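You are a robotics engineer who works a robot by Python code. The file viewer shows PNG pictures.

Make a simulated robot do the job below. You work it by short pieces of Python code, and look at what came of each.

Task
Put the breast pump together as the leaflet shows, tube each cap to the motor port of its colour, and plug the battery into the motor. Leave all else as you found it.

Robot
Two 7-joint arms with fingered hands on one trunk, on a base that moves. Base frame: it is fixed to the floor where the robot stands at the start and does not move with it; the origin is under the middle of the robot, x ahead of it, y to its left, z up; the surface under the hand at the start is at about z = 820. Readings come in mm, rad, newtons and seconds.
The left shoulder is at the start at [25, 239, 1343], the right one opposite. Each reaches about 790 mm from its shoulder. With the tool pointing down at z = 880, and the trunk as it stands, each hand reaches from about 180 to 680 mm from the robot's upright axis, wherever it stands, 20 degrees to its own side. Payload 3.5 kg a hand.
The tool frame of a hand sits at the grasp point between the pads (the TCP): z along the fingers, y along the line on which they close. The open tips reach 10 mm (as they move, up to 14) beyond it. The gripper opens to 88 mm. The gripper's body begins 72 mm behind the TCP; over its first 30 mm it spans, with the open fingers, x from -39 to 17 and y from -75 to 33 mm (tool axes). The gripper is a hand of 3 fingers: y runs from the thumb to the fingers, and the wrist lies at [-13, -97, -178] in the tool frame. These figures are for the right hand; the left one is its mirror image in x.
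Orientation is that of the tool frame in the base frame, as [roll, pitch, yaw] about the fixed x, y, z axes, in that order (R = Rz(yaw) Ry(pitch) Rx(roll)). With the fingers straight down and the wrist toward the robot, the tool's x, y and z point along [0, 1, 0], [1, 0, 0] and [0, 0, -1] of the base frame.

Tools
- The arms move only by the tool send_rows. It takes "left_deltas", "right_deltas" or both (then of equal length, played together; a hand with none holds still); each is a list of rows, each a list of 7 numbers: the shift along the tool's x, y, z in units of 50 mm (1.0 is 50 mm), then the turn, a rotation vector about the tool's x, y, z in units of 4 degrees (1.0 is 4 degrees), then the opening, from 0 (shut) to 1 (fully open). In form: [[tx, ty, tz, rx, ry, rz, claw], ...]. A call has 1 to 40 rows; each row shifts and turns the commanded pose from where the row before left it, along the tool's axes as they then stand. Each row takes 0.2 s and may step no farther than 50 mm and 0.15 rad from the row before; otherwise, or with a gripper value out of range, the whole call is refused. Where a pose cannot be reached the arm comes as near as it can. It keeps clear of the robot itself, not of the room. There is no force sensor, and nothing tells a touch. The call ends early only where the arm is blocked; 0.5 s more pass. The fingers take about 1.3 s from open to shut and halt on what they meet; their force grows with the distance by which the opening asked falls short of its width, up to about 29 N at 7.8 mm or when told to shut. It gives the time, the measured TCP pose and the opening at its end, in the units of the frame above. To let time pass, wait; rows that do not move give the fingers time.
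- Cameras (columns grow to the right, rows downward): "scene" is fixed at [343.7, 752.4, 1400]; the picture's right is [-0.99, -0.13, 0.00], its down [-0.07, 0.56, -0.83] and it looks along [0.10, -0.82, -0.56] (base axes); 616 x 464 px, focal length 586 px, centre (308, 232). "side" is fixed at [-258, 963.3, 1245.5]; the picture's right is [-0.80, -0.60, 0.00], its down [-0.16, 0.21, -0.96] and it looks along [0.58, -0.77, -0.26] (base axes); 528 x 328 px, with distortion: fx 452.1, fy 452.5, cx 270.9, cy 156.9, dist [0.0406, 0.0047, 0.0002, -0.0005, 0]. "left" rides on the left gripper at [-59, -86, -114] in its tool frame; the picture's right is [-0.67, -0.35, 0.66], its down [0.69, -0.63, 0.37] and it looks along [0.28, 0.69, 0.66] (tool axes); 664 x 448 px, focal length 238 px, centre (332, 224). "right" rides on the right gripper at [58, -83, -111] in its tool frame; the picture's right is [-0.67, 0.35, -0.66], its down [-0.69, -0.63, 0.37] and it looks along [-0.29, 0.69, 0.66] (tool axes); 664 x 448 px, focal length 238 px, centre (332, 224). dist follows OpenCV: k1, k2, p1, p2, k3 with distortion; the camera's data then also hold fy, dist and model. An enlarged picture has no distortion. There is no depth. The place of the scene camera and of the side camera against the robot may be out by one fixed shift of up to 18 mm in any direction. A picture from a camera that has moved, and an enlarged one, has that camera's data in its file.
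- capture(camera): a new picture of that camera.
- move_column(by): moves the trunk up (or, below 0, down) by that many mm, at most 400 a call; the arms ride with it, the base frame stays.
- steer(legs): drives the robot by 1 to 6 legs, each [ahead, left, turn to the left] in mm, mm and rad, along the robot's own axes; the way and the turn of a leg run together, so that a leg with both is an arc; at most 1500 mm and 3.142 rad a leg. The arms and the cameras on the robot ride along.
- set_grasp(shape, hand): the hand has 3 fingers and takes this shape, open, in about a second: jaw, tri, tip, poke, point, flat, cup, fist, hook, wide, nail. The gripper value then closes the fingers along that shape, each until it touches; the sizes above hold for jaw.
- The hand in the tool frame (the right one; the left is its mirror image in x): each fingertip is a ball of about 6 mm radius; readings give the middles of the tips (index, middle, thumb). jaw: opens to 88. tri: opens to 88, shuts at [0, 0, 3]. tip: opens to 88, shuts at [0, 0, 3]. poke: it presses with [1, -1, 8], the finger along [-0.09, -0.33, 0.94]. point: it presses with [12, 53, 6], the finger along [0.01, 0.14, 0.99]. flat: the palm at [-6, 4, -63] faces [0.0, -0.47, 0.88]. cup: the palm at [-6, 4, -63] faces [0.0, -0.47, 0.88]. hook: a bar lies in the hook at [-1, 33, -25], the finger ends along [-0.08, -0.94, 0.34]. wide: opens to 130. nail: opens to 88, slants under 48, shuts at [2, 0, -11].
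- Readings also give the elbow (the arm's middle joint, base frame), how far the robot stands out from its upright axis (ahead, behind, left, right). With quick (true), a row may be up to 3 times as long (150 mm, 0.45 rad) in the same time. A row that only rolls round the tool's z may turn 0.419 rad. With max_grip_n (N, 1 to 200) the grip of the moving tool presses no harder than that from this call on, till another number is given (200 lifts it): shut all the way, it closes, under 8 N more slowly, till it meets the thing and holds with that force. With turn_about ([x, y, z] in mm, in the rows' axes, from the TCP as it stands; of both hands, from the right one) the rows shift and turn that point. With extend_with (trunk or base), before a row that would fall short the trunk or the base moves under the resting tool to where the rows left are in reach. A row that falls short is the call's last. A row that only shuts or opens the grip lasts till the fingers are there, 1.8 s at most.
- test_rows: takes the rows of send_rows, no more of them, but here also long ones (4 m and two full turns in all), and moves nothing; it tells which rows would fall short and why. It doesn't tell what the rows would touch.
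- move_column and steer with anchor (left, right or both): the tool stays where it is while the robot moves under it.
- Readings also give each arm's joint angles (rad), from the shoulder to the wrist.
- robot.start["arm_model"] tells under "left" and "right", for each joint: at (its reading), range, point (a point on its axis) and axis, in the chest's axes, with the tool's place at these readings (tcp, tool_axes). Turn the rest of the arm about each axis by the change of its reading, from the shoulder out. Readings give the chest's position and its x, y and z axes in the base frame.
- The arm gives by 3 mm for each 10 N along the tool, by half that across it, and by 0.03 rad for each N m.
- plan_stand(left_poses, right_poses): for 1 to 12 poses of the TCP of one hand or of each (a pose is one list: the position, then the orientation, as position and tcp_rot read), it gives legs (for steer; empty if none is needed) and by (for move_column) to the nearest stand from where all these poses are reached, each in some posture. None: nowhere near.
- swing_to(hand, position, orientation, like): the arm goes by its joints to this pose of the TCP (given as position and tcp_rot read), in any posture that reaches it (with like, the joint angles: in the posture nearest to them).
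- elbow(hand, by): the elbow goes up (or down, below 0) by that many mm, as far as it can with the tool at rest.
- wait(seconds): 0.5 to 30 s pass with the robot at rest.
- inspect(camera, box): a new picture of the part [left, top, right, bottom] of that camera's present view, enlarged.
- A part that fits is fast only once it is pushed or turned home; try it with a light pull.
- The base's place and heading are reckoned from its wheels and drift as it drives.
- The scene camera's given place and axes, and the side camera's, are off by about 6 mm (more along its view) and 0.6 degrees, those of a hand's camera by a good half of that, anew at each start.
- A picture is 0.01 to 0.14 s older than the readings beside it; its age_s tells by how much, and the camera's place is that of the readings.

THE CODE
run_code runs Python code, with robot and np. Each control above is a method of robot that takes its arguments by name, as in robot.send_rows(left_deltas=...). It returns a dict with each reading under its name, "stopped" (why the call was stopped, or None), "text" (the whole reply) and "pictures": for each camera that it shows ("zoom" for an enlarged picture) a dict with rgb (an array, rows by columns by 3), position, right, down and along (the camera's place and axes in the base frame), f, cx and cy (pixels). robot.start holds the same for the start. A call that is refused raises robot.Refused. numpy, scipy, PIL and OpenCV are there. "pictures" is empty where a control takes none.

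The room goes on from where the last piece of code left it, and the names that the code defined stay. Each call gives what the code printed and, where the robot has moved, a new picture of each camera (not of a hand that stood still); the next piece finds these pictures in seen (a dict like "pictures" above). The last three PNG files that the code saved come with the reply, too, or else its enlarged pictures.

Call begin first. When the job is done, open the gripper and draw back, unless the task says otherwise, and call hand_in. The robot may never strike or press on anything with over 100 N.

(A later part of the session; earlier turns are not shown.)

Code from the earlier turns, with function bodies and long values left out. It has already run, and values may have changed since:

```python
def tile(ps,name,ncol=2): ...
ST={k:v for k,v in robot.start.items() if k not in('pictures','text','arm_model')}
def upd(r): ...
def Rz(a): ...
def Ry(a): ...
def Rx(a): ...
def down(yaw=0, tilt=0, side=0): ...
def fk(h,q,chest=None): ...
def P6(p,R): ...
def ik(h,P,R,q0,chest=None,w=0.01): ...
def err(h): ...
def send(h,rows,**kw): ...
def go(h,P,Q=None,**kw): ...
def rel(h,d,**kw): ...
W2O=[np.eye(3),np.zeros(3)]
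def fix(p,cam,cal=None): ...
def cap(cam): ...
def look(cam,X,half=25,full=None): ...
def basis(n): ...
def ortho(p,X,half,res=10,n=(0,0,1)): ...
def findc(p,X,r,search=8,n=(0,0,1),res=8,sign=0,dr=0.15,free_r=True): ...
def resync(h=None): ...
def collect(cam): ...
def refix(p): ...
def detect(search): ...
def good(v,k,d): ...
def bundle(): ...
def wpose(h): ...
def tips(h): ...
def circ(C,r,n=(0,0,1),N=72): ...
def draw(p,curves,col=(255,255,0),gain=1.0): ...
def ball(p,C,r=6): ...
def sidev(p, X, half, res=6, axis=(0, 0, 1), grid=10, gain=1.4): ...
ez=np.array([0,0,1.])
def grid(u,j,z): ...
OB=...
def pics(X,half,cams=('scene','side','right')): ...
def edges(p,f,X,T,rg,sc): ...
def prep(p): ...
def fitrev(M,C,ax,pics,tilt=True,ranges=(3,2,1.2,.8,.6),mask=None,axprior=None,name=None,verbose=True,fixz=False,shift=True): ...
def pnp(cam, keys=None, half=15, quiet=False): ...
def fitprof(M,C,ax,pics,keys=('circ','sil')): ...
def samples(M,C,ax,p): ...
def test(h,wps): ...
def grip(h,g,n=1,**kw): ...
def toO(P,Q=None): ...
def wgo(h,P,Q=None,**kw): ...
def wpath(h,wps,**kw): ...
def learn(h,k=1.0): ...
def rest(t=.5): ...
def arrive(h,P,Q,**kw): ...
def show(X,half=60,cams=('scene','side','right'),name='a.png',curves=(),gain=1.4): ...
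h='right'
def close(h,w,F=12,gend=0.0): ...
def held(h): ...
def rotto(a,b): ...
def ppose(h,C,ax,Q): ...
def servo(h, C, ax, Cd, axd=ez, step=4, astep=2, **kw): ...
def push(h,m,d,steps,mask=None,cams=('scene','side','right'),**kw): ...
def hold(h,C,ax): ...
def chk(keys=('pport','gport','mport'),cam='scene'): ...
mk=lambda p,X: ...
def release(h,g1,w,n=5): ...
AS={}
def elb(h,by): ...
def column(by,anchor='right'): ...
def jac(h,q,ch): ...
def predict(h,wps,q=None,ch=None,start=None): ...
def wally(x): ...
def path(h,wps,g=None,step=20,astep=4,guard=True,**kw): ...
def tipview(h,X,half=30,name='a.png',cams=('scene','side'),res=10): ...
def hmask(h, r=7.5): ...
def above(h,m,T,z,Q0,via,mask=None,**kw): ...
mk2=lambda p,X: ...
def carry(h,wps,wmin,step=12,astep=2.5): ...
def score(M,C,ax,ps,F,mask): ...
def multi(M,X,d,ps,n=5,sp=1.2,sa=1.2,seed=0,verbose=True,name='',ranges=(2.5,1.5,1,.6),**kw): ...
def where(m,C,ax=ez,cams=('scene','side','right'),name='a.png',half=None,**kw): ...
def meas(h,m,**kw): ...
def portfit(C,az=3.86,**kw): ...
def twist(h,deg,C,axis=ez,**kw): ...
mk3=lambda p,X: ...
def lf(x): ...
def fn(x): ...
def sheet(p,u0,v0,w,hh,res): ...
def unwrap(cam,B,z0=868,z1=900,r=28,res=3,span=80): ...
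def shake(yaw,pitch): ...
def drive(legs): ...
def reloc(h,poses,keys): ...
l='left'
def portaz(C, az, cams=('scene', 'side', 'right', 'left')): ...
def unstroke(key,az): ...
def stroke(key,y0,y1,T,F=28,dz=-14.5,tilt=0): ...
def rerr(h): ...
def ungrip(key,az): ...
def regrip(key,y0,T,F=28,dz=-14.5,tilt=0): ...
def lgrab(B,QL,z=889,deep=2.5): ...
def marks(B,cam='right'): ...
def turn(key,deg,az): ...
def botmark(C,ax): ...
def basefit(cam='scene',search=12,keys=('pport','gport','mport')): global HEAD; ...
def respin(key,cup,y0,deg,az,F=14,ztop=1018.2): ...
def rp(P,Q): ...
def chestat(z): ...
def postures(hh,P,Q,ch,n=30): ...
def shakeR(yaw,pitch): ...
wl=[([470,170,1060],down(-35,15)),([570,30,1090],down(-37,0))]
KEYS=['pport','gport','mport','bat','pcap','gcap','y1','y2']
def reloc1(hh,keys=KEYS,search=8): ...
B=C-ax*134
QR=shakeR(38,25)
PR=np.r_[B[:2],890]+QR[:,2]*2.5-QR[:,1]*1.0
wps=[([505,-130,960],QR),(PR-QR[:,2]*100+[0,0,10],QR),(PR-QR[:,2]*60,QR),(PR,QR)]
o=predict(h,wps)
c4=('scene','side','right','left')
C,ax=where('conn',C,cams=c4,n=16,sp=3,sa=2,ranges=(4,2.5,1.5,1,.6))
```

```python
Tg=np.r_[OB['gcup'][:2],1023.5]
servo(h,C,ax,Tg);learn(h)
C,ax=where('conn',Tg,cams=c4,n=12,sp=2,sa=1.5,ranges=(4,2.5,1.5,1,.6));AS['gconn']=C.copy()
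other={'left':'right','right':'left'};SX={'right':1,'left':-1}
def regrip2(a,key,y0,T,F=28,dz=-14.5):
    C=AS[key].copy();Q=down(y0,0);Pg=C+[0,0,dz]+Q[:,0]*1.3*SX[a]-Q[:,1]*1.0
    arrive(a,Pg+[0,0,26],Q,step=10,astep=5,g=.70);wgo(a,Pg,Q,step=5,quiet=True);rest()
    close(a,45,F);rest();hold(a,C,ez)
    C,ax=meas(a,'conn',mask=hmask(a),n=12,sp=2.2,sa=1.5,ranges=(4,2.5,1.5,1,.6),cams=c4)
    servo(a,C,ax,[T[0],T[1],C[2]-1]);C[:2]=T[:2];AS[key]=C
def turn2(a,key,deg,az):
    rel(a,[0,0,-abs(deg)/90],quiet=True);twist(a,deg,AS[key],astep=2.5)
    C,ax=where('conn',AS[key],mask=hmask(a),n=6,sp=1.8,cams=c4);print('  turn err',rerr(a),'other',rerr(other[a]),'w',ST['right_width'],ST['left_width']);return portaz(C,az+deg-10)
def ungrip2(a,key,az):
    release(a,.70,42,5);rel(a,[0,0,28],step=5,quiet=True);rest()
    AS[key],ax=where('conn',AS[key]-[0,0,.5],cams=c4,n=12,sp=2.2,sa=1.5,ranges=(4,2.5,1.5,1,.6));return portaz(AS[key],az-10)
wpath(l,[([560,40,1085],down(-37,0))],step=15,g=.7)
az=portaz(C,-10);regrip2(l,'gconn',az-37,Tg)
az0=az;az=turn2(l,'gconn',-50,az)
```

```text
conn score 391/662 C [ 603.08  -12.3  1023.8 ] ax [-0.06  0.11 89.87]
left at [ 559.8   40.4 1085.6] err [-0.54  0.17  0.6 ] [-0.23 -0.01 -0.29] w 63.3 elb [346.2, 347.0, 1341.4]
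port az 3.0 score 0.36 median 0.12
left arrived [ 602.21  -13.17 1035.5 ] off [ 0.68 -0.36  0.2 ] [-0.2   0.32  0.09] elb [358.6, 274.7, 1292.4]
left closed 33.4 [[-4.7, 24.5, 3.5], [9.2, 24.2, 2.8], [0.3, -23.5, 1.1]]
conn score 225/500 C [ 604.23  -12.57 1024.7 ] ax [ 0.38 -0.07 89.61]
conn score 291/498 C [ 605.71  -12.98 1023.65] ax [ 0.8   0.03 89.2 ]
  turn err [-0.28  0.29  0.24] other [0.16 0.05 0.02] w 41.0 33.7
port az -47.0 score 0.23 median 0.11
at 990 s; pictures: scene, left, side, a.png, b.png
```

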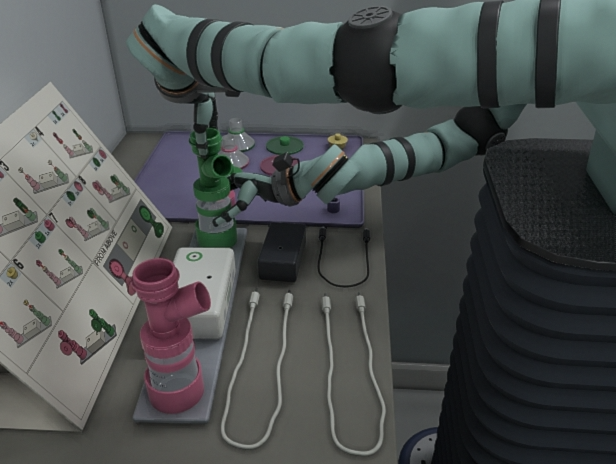

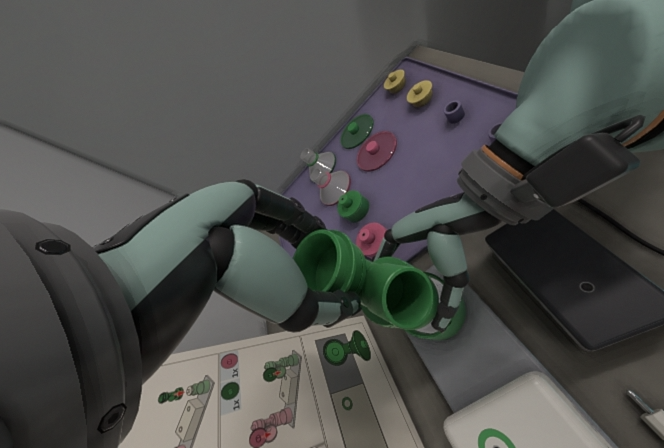

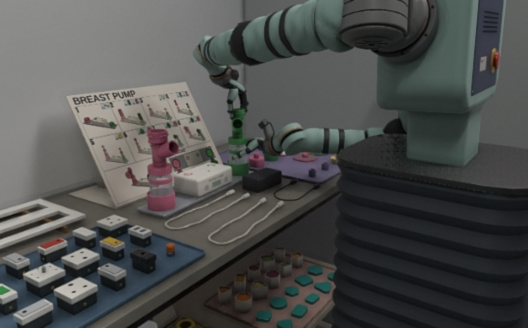

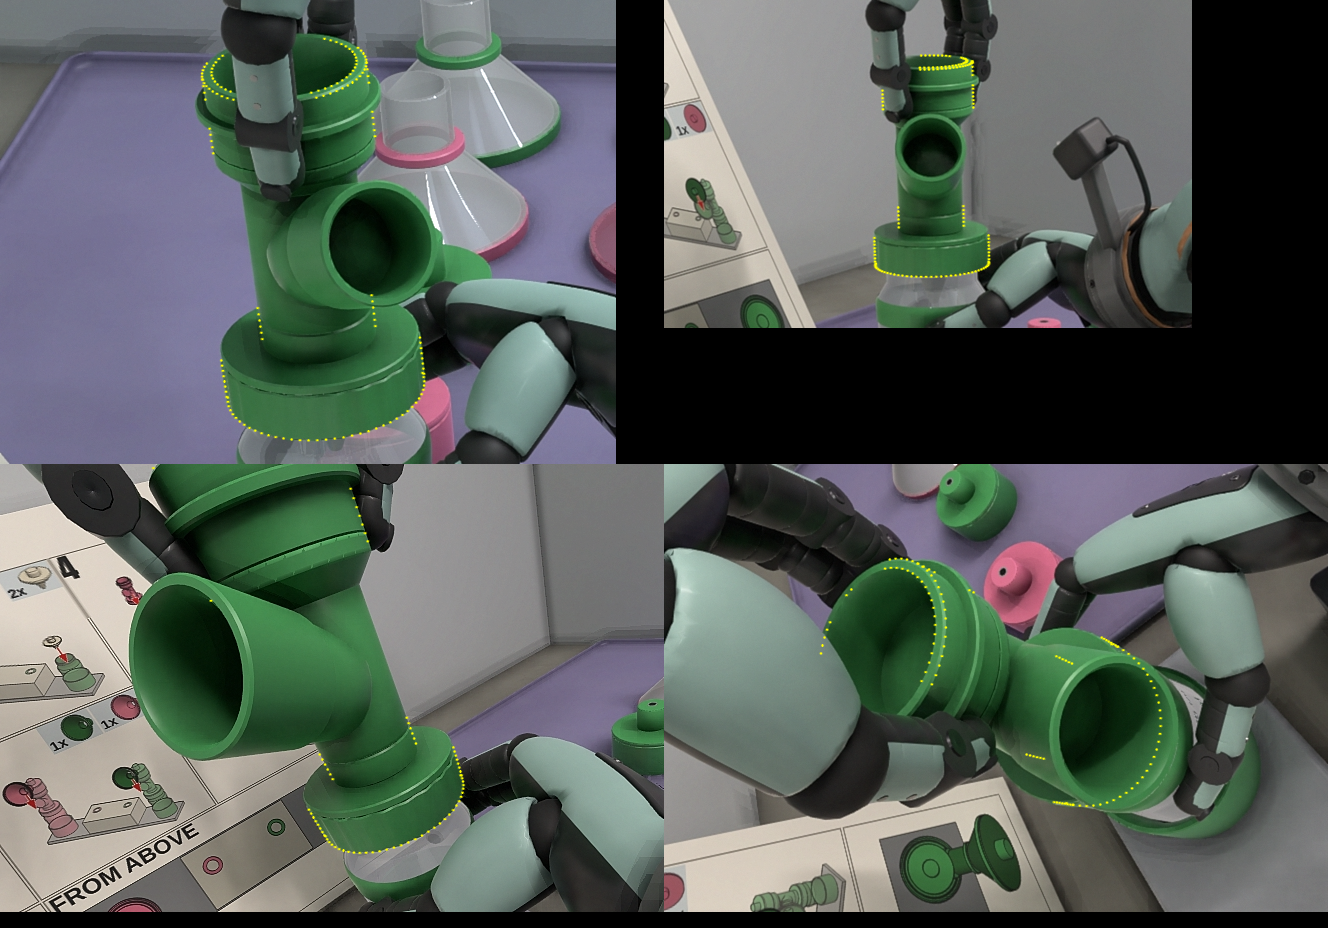

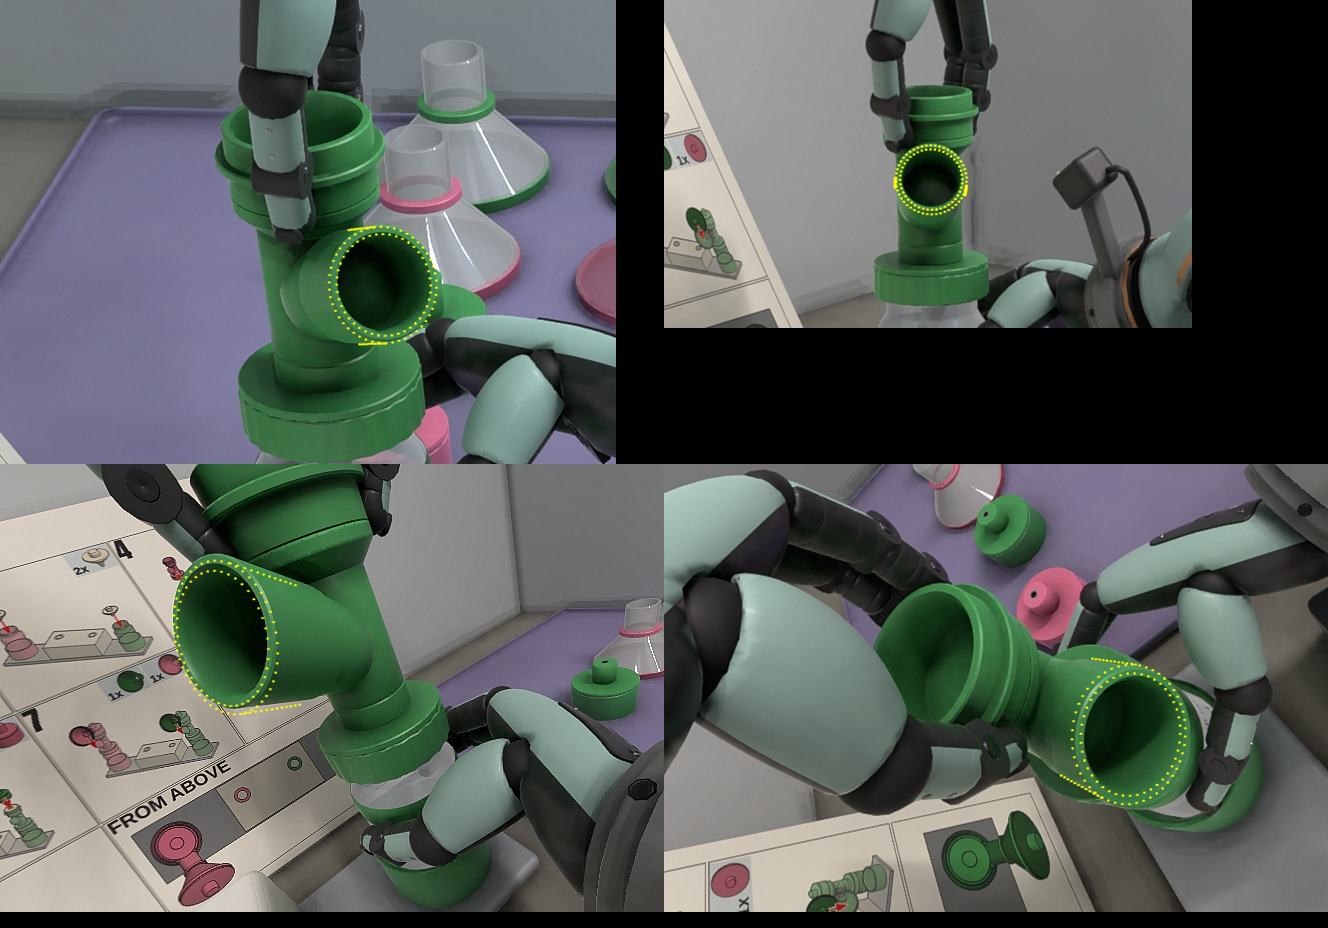

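```python
az=ungrip2(l,'gconn',az)
for y0 in (12,None):
    if y0 is None: y0=min(12,az+135)
    regrip2(l,'gconn',y0,Tg);az=turn2(l,'gconn',-84-y0,az);az=ungrip2(l,'gconn',az)
    print('rel',20+az0-az,AS['gconn'])
basefit()
```

```text
left open 60.9
conn score 374/654 C [ 602.64  -13.27 1023.33] ax [-0.17 -0.1  89.8 ]
port az -48.0 score 0.29 median 0.11
left arrived [ 602.11  -14.77 1035.6 ] off [ 0.18 -0.02  0.77] [-0.22  0.22 -0.25] elb [346.3, 197.1, 1316.6]
left closed 33.4 [[-6.8, 24.0, 3.0], [10.1, 26.5, 2.7], [0.2, -23.9, 2.2]]
conn score 304/486 C [ 604.48  -12.92 1023.42] ax [ 0.49  0.11 89.5 ]
conn score 189/501 C [ 606.83  -11.38 1023.75] ax [ 0.26  0.53 89.41]
  turn err [-0.43 -0.12  0.19] other [ 0.16  0.27 -0.01] w 40.8 32.5
port az -141.0 score 0.26 median 0.11
left open 62.5
conn score 367/654 C [ 601.16  -13.74 1022.68] ax [-0.62 -0.3  89.31]
port az -140.0 score 0.26 median 0.10
rel 163.0 [ 601.16  -13.74 1022.68]
left arrived [ 601.51  -13.87 1032.8 ] off [ 1.46  1.08 -1.38] [-0.17  0.05 -0.03] elb [347.9, 223.8, 1325.6]
left closed 34.4 [[-4.5, 26.4, 2.9], [9.2, 23.2, 2.9], [0.1, -23.5, 1.9]]
conn score 275/474 C [ 602.74  -16.73 1022.87] ax [-0.05 -1.33 88.67]
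conn score 290/497 C [ 603.12  -11.31 1021.85] ax [ 0.19  0.57 89.4 ]
  turn err [-0.45 -0.16 -0.09] other [-0.05 -0.19 -0.02] w 40.3 33.4
port az -216.0 score 0.26 median 0.03
left open 61.4
conn score 366/653 C [ 600.83  -15.17 1021.87] ax [-0.6  -0.78 89.01]
port az -214.0 score 0.29 median 0.05
rel 237.0 [ 600.83  -15.17 1021.87]
lost pport
base turn 1.94 shift [-5.39  2.86] res 0.0 pcup [571.51 305.97 866.49] gcup [603.74 -12.2  866.81]
at 1048 s; pictures: scene, left, side, a.png, b.png
```

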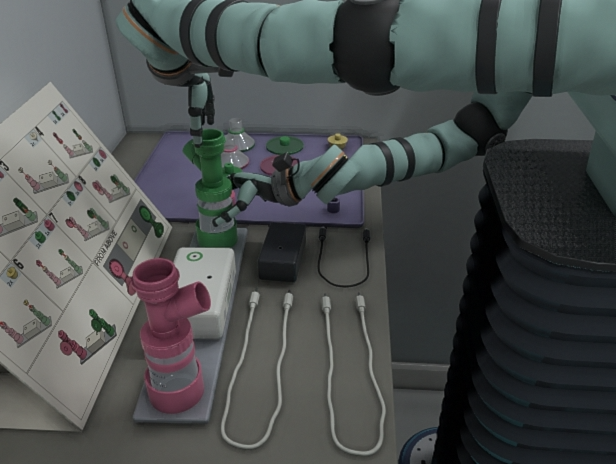

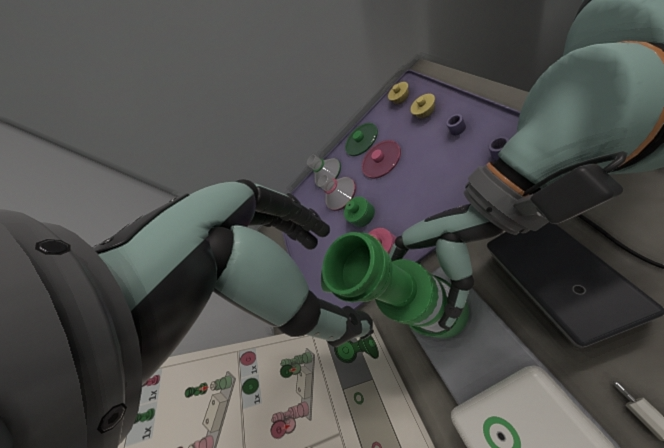

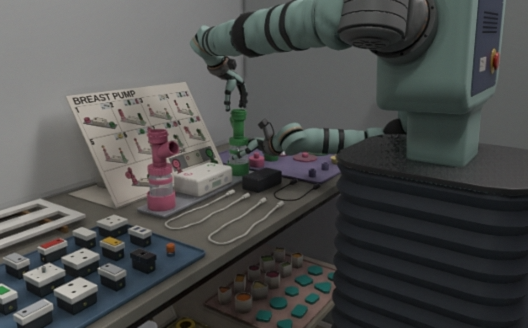

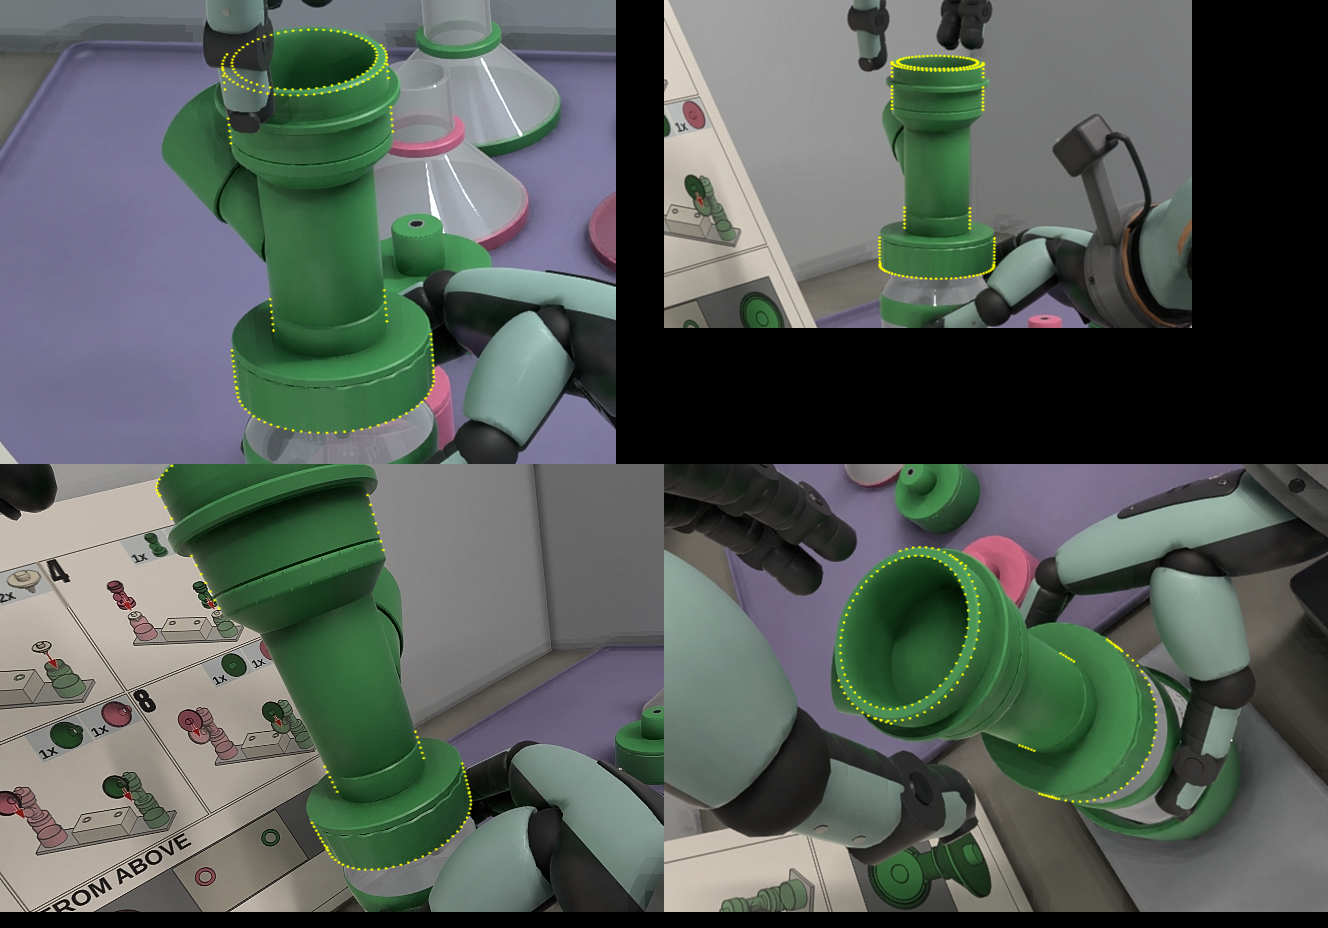

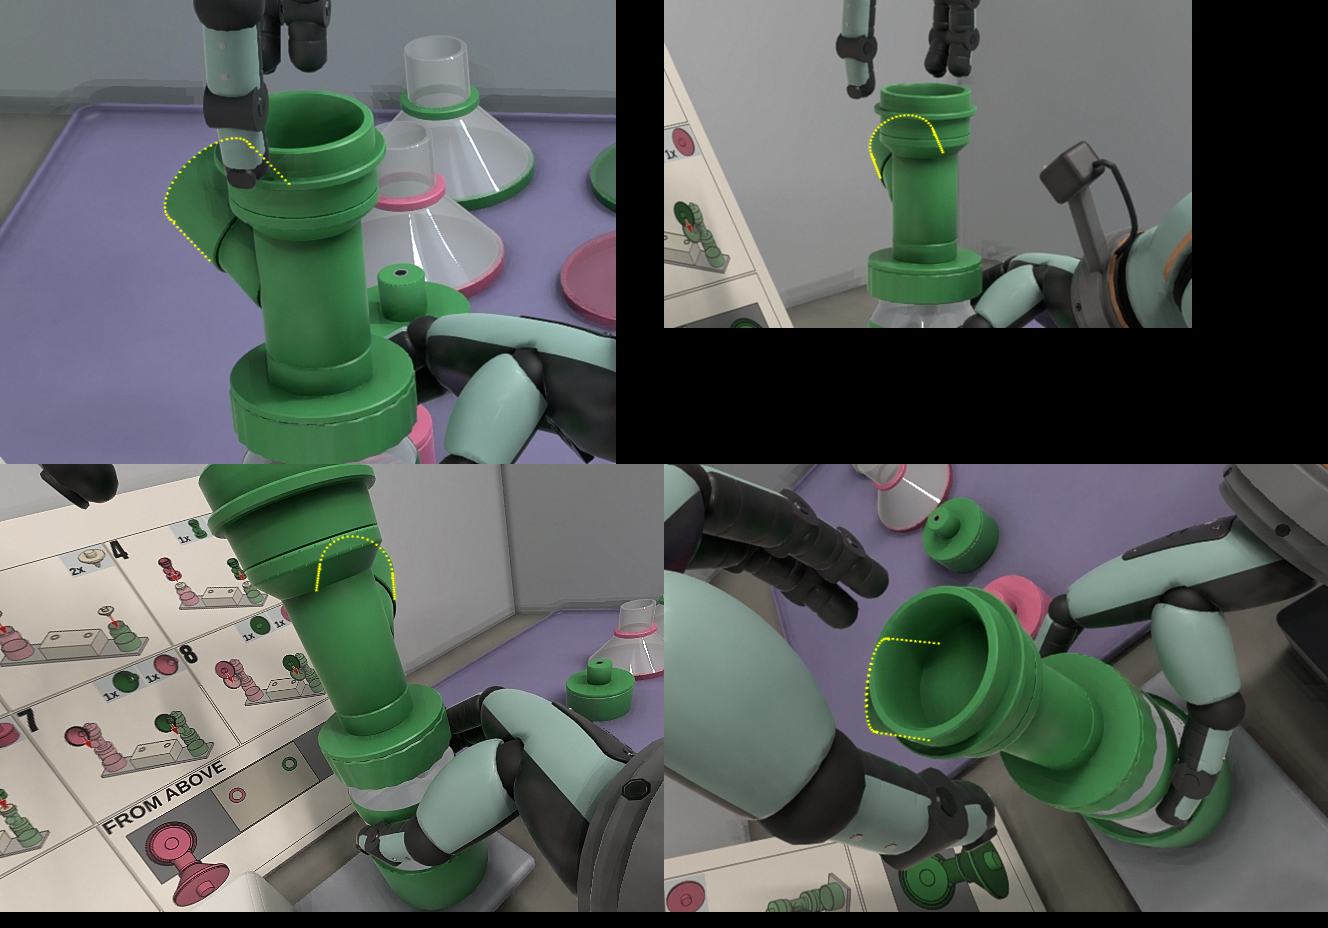

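```python
rel(h,[1.5,1.2,0],quiet=True);rest();Tg=np.r_[OB['gcup'][:2],1021]
AS['gconn'],ax=where('conn',AS['gconn']+[1.5,1.2,0],cams=c4,n=8,sp=2)
for y0 in (12,12):
    regrip2(l,'gconn',y0,Tg);az=turn2(l,'gconn',-84-y0,az);az=ungrip2(l,'gconn',az)
    print('rel',20+az0-az,AS['gconn'])
basefit()
```

```text
conn score 396/660 C [ 600.79  -12.47 1021.6 ] ax [-0.66  0.13 89.33]
left arrived [ 599.91  -14.77 1033.  ] off [-0.17 -0.82 -0.1 ] [-0.31 -0.22  0.1 ] elb [349.0, 204.5, 1313.3]
left closed 34.0 [[-5.2, 25.8, 3.5], [9.8, 25.4, 3.3], [0.1, -23.9, 2.1]]
conn score 290/475 C [ 602.93  -12.96 1021.98] ax [ 0.22 -0.23 89.68]
conn score 312/480 C [ 606.29  -11.53 1020.8 ] ax [ 1.23  0.6  88.63]
  turn err [-0.6  -0.12  0.36] other [ 0.17  0.21 -0.06] w 39.9 32.6
port az -311.0 score 0.28 median 0.09
left open 60.6
conn score 377/652 C [ 600.17  -14.37 1020.69] ax [-0.74 -0.5  89.11]
port az -319.0 score 0.18 median 0.08
rel 342.0 [ 600.17  -14.37 1020.69]
left arrived [ 599.01  -14.87 1031.  ] off [-0.45  0.98 -1.19] [-0.07 -0.23 -0.02] elb [344.7, 195.3, 1319.3]
left closed 34.1 [[-6.3, 26.2, 3.3], [9.0, 25.8, 2.9], [0.4, -22.9, 1.9]]
conn score 277/467 C [ 602.92  -15.47 1021.14] ax [ 0.4  -0.71 89.18]
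conn score 249/493 C [ 607.37  -12.76 1020.24] ax [ 2.12  0.33 87.85]
  turn err [-0.02  0.09  0.36] other [0.16 0.27 0.04] w 39.3 33.7
port az -408.0 score 0.22 median 0.11
left open 60.8
conn score 376/662 C [ 599.03  -14.44 1019.41] ax [-0.54 -0.12 89.45]
port az -408.0 score 0.32 median 0.10
rel 431.0 [ 599.03  -14.44 1019.41]
lost pport
base turn 1.52 shift [-6.75  2.78] res 0.0 pcup [571.5  306.   866.49] gcup [601.38 -12.4  866.81]
at 1103 s; pictures: scene, side, a.png, b.png
```

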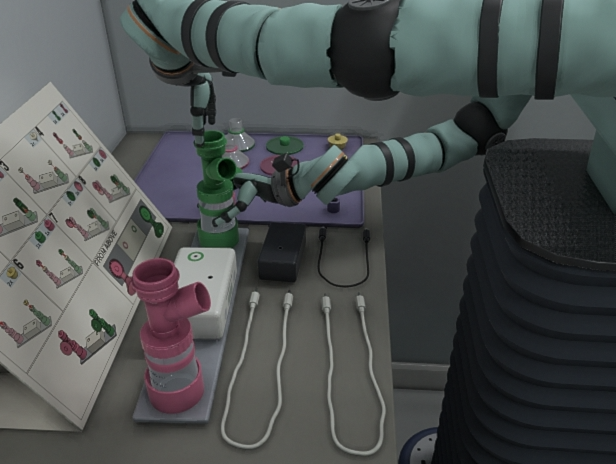

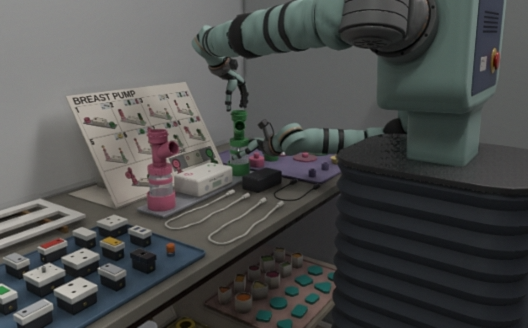

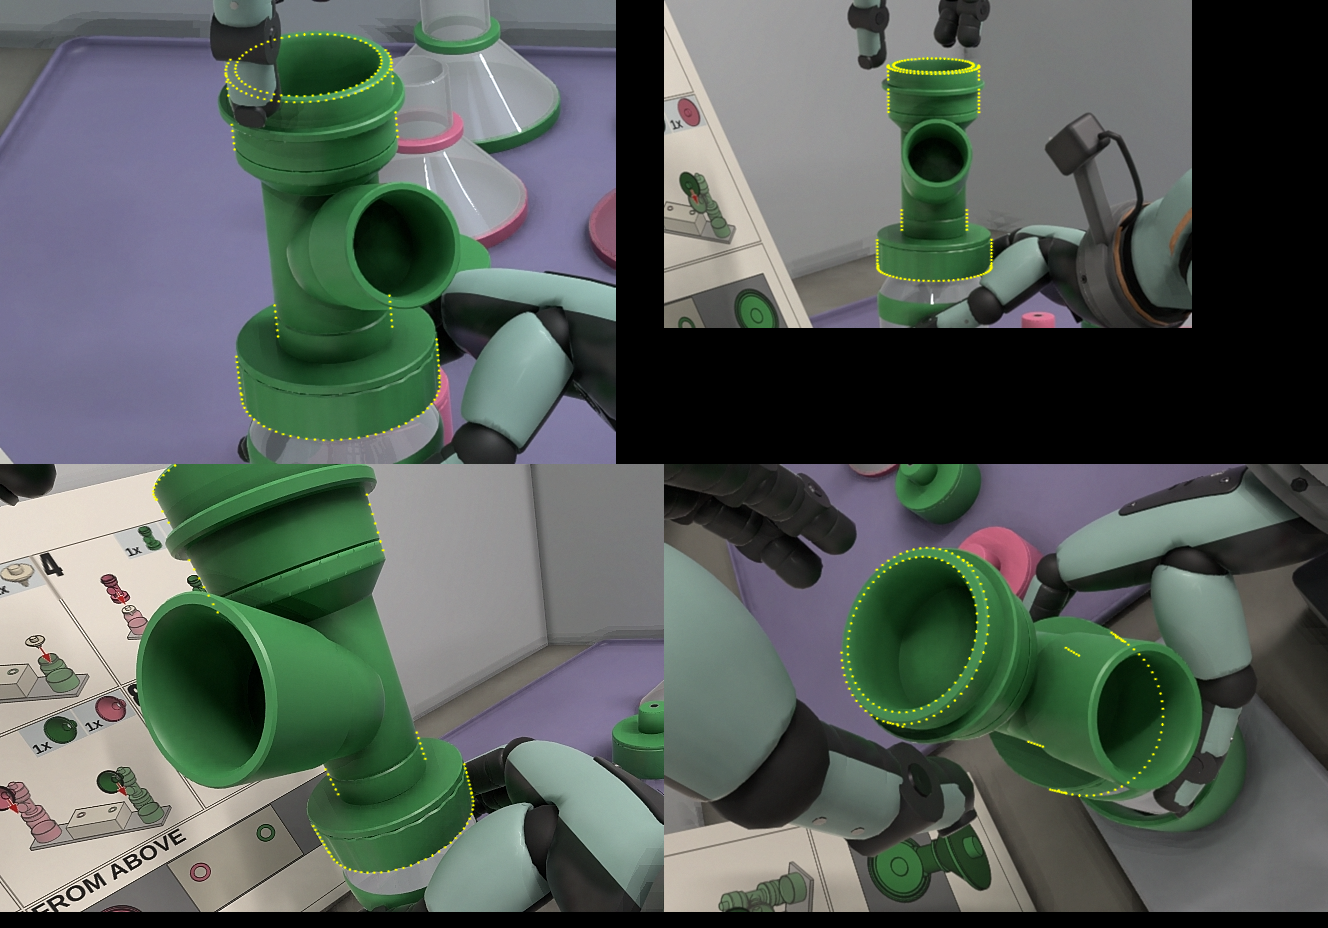

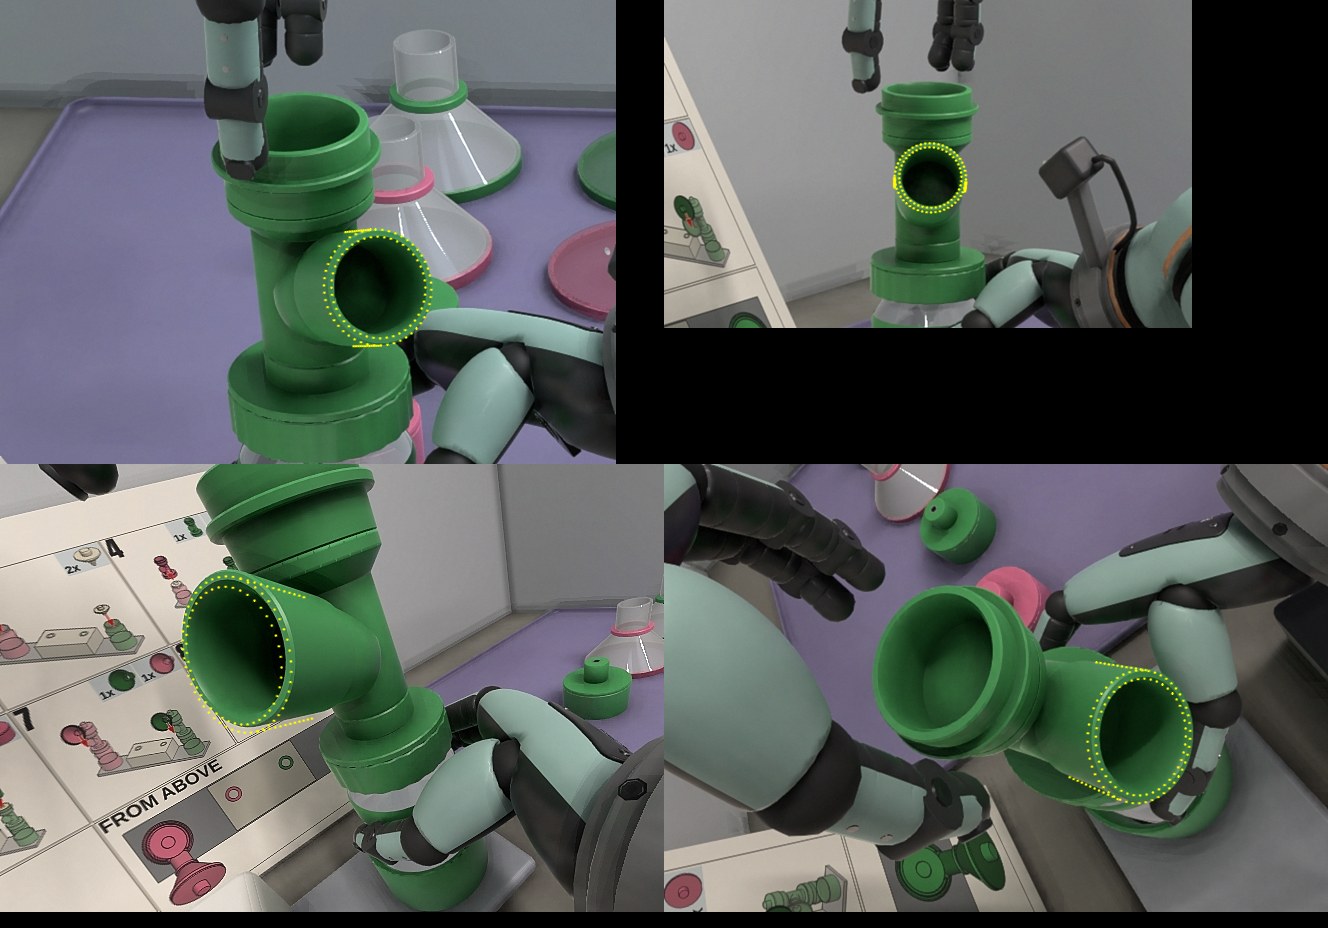

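```python
rel(h,[2.0,1.6,0],quiet=True);rest();Tg=np.r_[OB['gcup'][:2],1019]
AS['gconn'],ax=where('conn',AS['gconn']+[2,1.6,0],cams=c4,n=8,sp=2)
regrip2(l,'gconn',12,Tg);az=turn2(l,'gconn',-96,az);az=ungrip2(l,'gconn',az)
print('rel',20+az0-az,AS['gconn']);basefit()
y0=az+495;print(y0);regrip2(l,'gconn',min(y0,12),np.r_[OB['gcup'][:2],0])
for i in range(3):
    az=turn2(l,'gconn',-15,az)
    if abs(rerr(l)[2])>.9: break
basefit()
```

```text
conn score 380/660 C [ 601.56  -12.23 1019.46] ax [-0.27 -0.23 89.64]
left arrived [ 600.81  -12.87 1030.7 ] off [-0.04  0.84 -0.26] [ 0.4  -0.24  0.16] elb [344.0, 189.8, 1322.1]
left closed 34.0 [[-5.3, 24.1, 2.5], [9.2, 26.0, 3.5], [0.1, -23.9, 2.0]]
conn score 308/496 C [ 603.29   -9.57 1020.19] ax [ 0.94  1.39 88.33]
conn score 279/484 C [ 603.64  -10.28 1018.66] ax [ 1.08  0.98 88.54]
  turn err [-0.82 -0.2   0.11] other [ 0.06 -0.03 -0.06] w 38.4 33.0
port az -504.0 score 0.25 median 0.09
left open 61.8
conn score 337/651 C [ 601.02  -13.49 1018.31] ax [ 0.26  0.03 89.74]
port az -505.0 score 0.30 median 0.10
rel 528.0 [ 601.02  -13.49 1018.31]
lost pport
base turn 1.51 shift [-6.76  2.78] res 0.0 pcup [571.51 305.99 866.49] gcup [601.37 -12.4  866.81]
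-10.0
left arrived [ 598.51  -16.27 1029.8 ] off [-1.3  -1.67 -0.01] [-0.12 -0.01 -0.02] elb [351.0, 220.3, 1339.0]
left closed 34.0 [[-4.1, 24.3, 2.3], [9.1, 26.6, 2.7], [-1.0, -23.0, 2.2]]
conn score 267/502 C [ 602.98  -11.83 1018.67] ax [ 0.99  0.49 88.9 ]
conn score 260/494 C [ 601.26  -11.81 1018.59] ax [ 0.31  0.38 89.51]
  turn err [ 0.1  -0.07  0.37] other [ 0.02 -0.06 -0.34] w 37.9 33.9
port az -516.0 score 0.34 median 0.10
conn score 266/501 C [ 603.16  -10.56 1018.64] ax [ 0.96  0.9  88.68]
  turn err [ 0.18 -0.19  0.7 ] other [-0.11 -0.16 -0.59] w 37.9 33.9
port az -529.0 score 0.18 median 0.06
conn score 255/489 C [ 603.56  -11.56 1018.67] ax [ 1.46  0.93 88.27]
  turn err [0.03 0.01 0.98] other [-0.04 -0.03 -0.9 ] w 36.9 33.2
port az -542.0 score 0.11 median 0.04
lost pport
base turn 1.22 shift [-7.69  2.66] res 0.01 pcup [571.51 305.94 866.49] gcup [599.74 -12.6  866.81]
at 1150 s; pictures: scene, right, left, side, a.png, b.png
```

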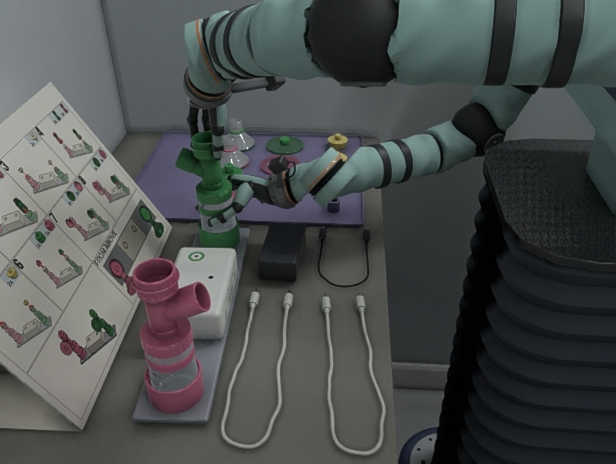

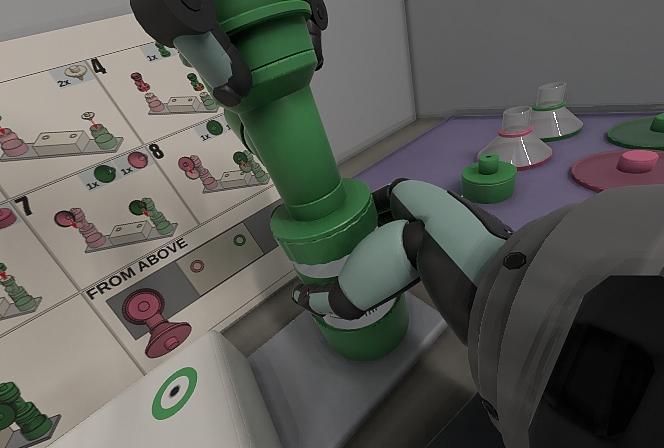

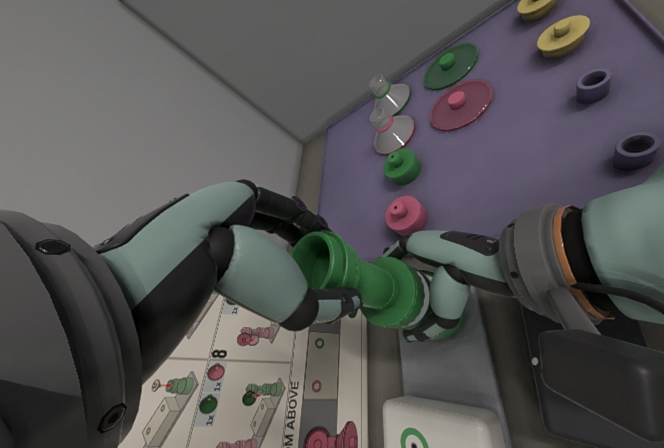

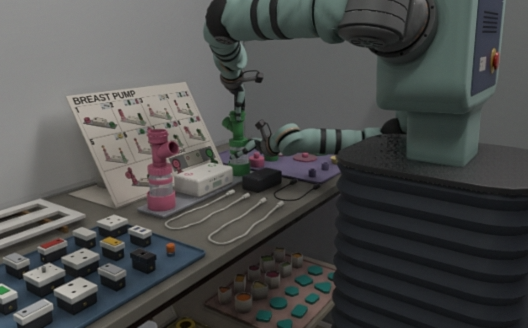

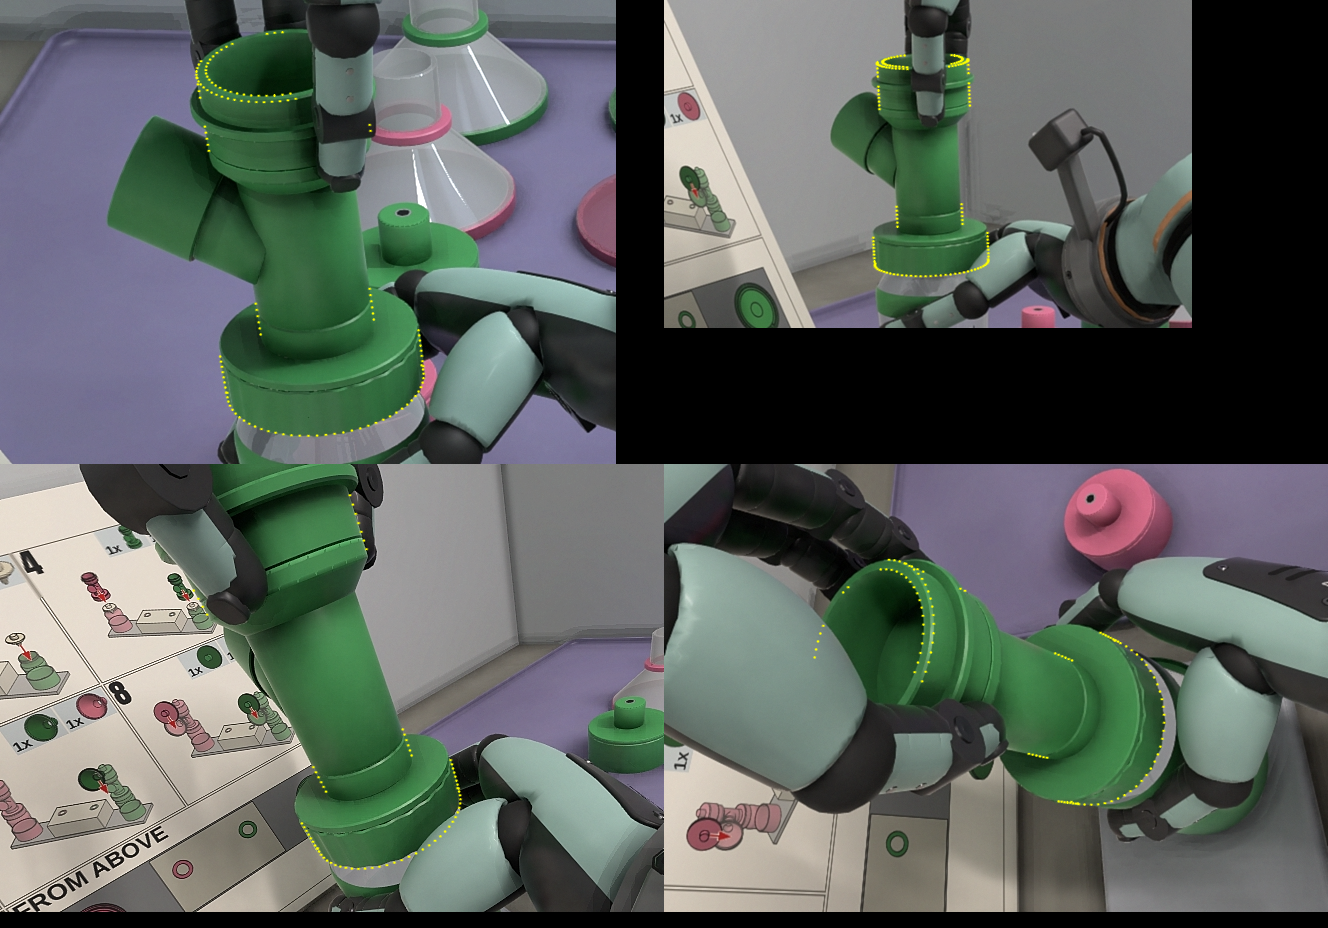

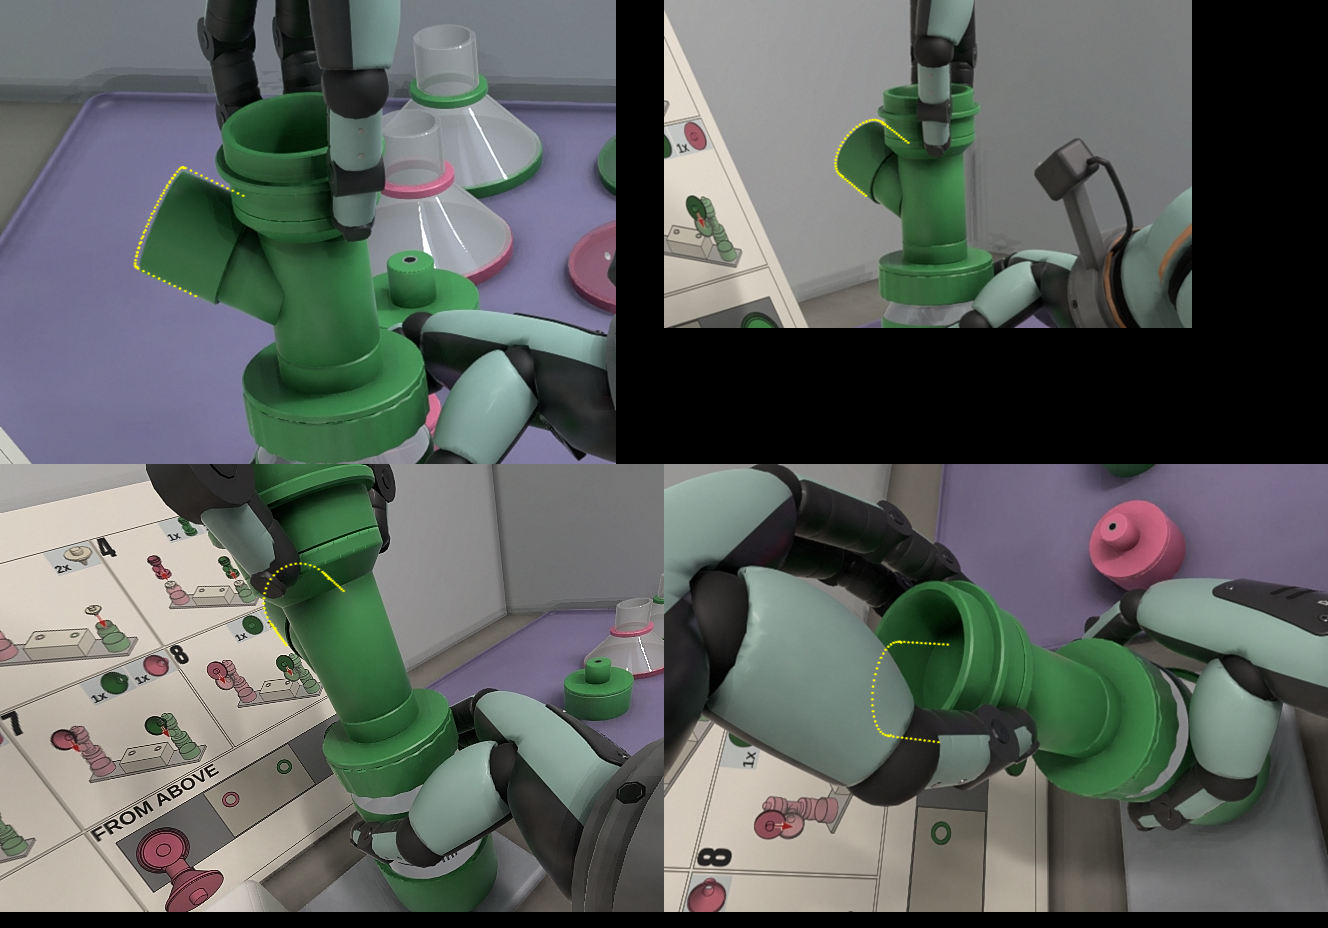

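```python
ms=[]
C,ax=where('conn',AS['gconn'],mask=hmask(l),n=6,sp=1.8,cams=c4);ms.append(unwrap('right',C-ax*135,862,895))
for i in range(2):
    rel(h,[1.2,1.0,0],quiet=True);twist(l,-11,AS['gconn'],astep=1.5);print(rerr(l),rerr(h),ST['right_width'])
    C,ax=where('conn',C,ax,mask=hmask(l),n=10,sp=2,cams=c4);az=portaz(C,az-20);ms.append(unwrap('right',C-ax*135,862,895))
basefit();tile(ms,'c.png',1)
```

```text
conn score 256/489 C [ 603.57  -11.56 1018.67] ax [ 1.46  0.93 88.26]
[-0.09 -0.27  0.11] [ 0.45  0.06 -0.32] 34.9
conn score 274/494 C [ 603.87   -7.19 1019.26] ax [ 3.25  2.7  85.77]
port az -594.0 score 0.10 median 0.04
[-0.16 -0.39  0.11] [ 0.5  -0.12 -0.31] 34.4
conn score 271/491 C [ 607.13   -6.71 1019.46] ax [ 4.76  2.97 84.39]
port az -638.0 score 0.09 median 0.04
lost pport
base turn -0.03 shift [-11.53   1.25] res 0.0 pcup [571.67 304.78 866.49] gcup [592.96 -14.3  866.81]
at 1156 s; pictures: scene, right, left, side, a.png, b.png, c.png
```

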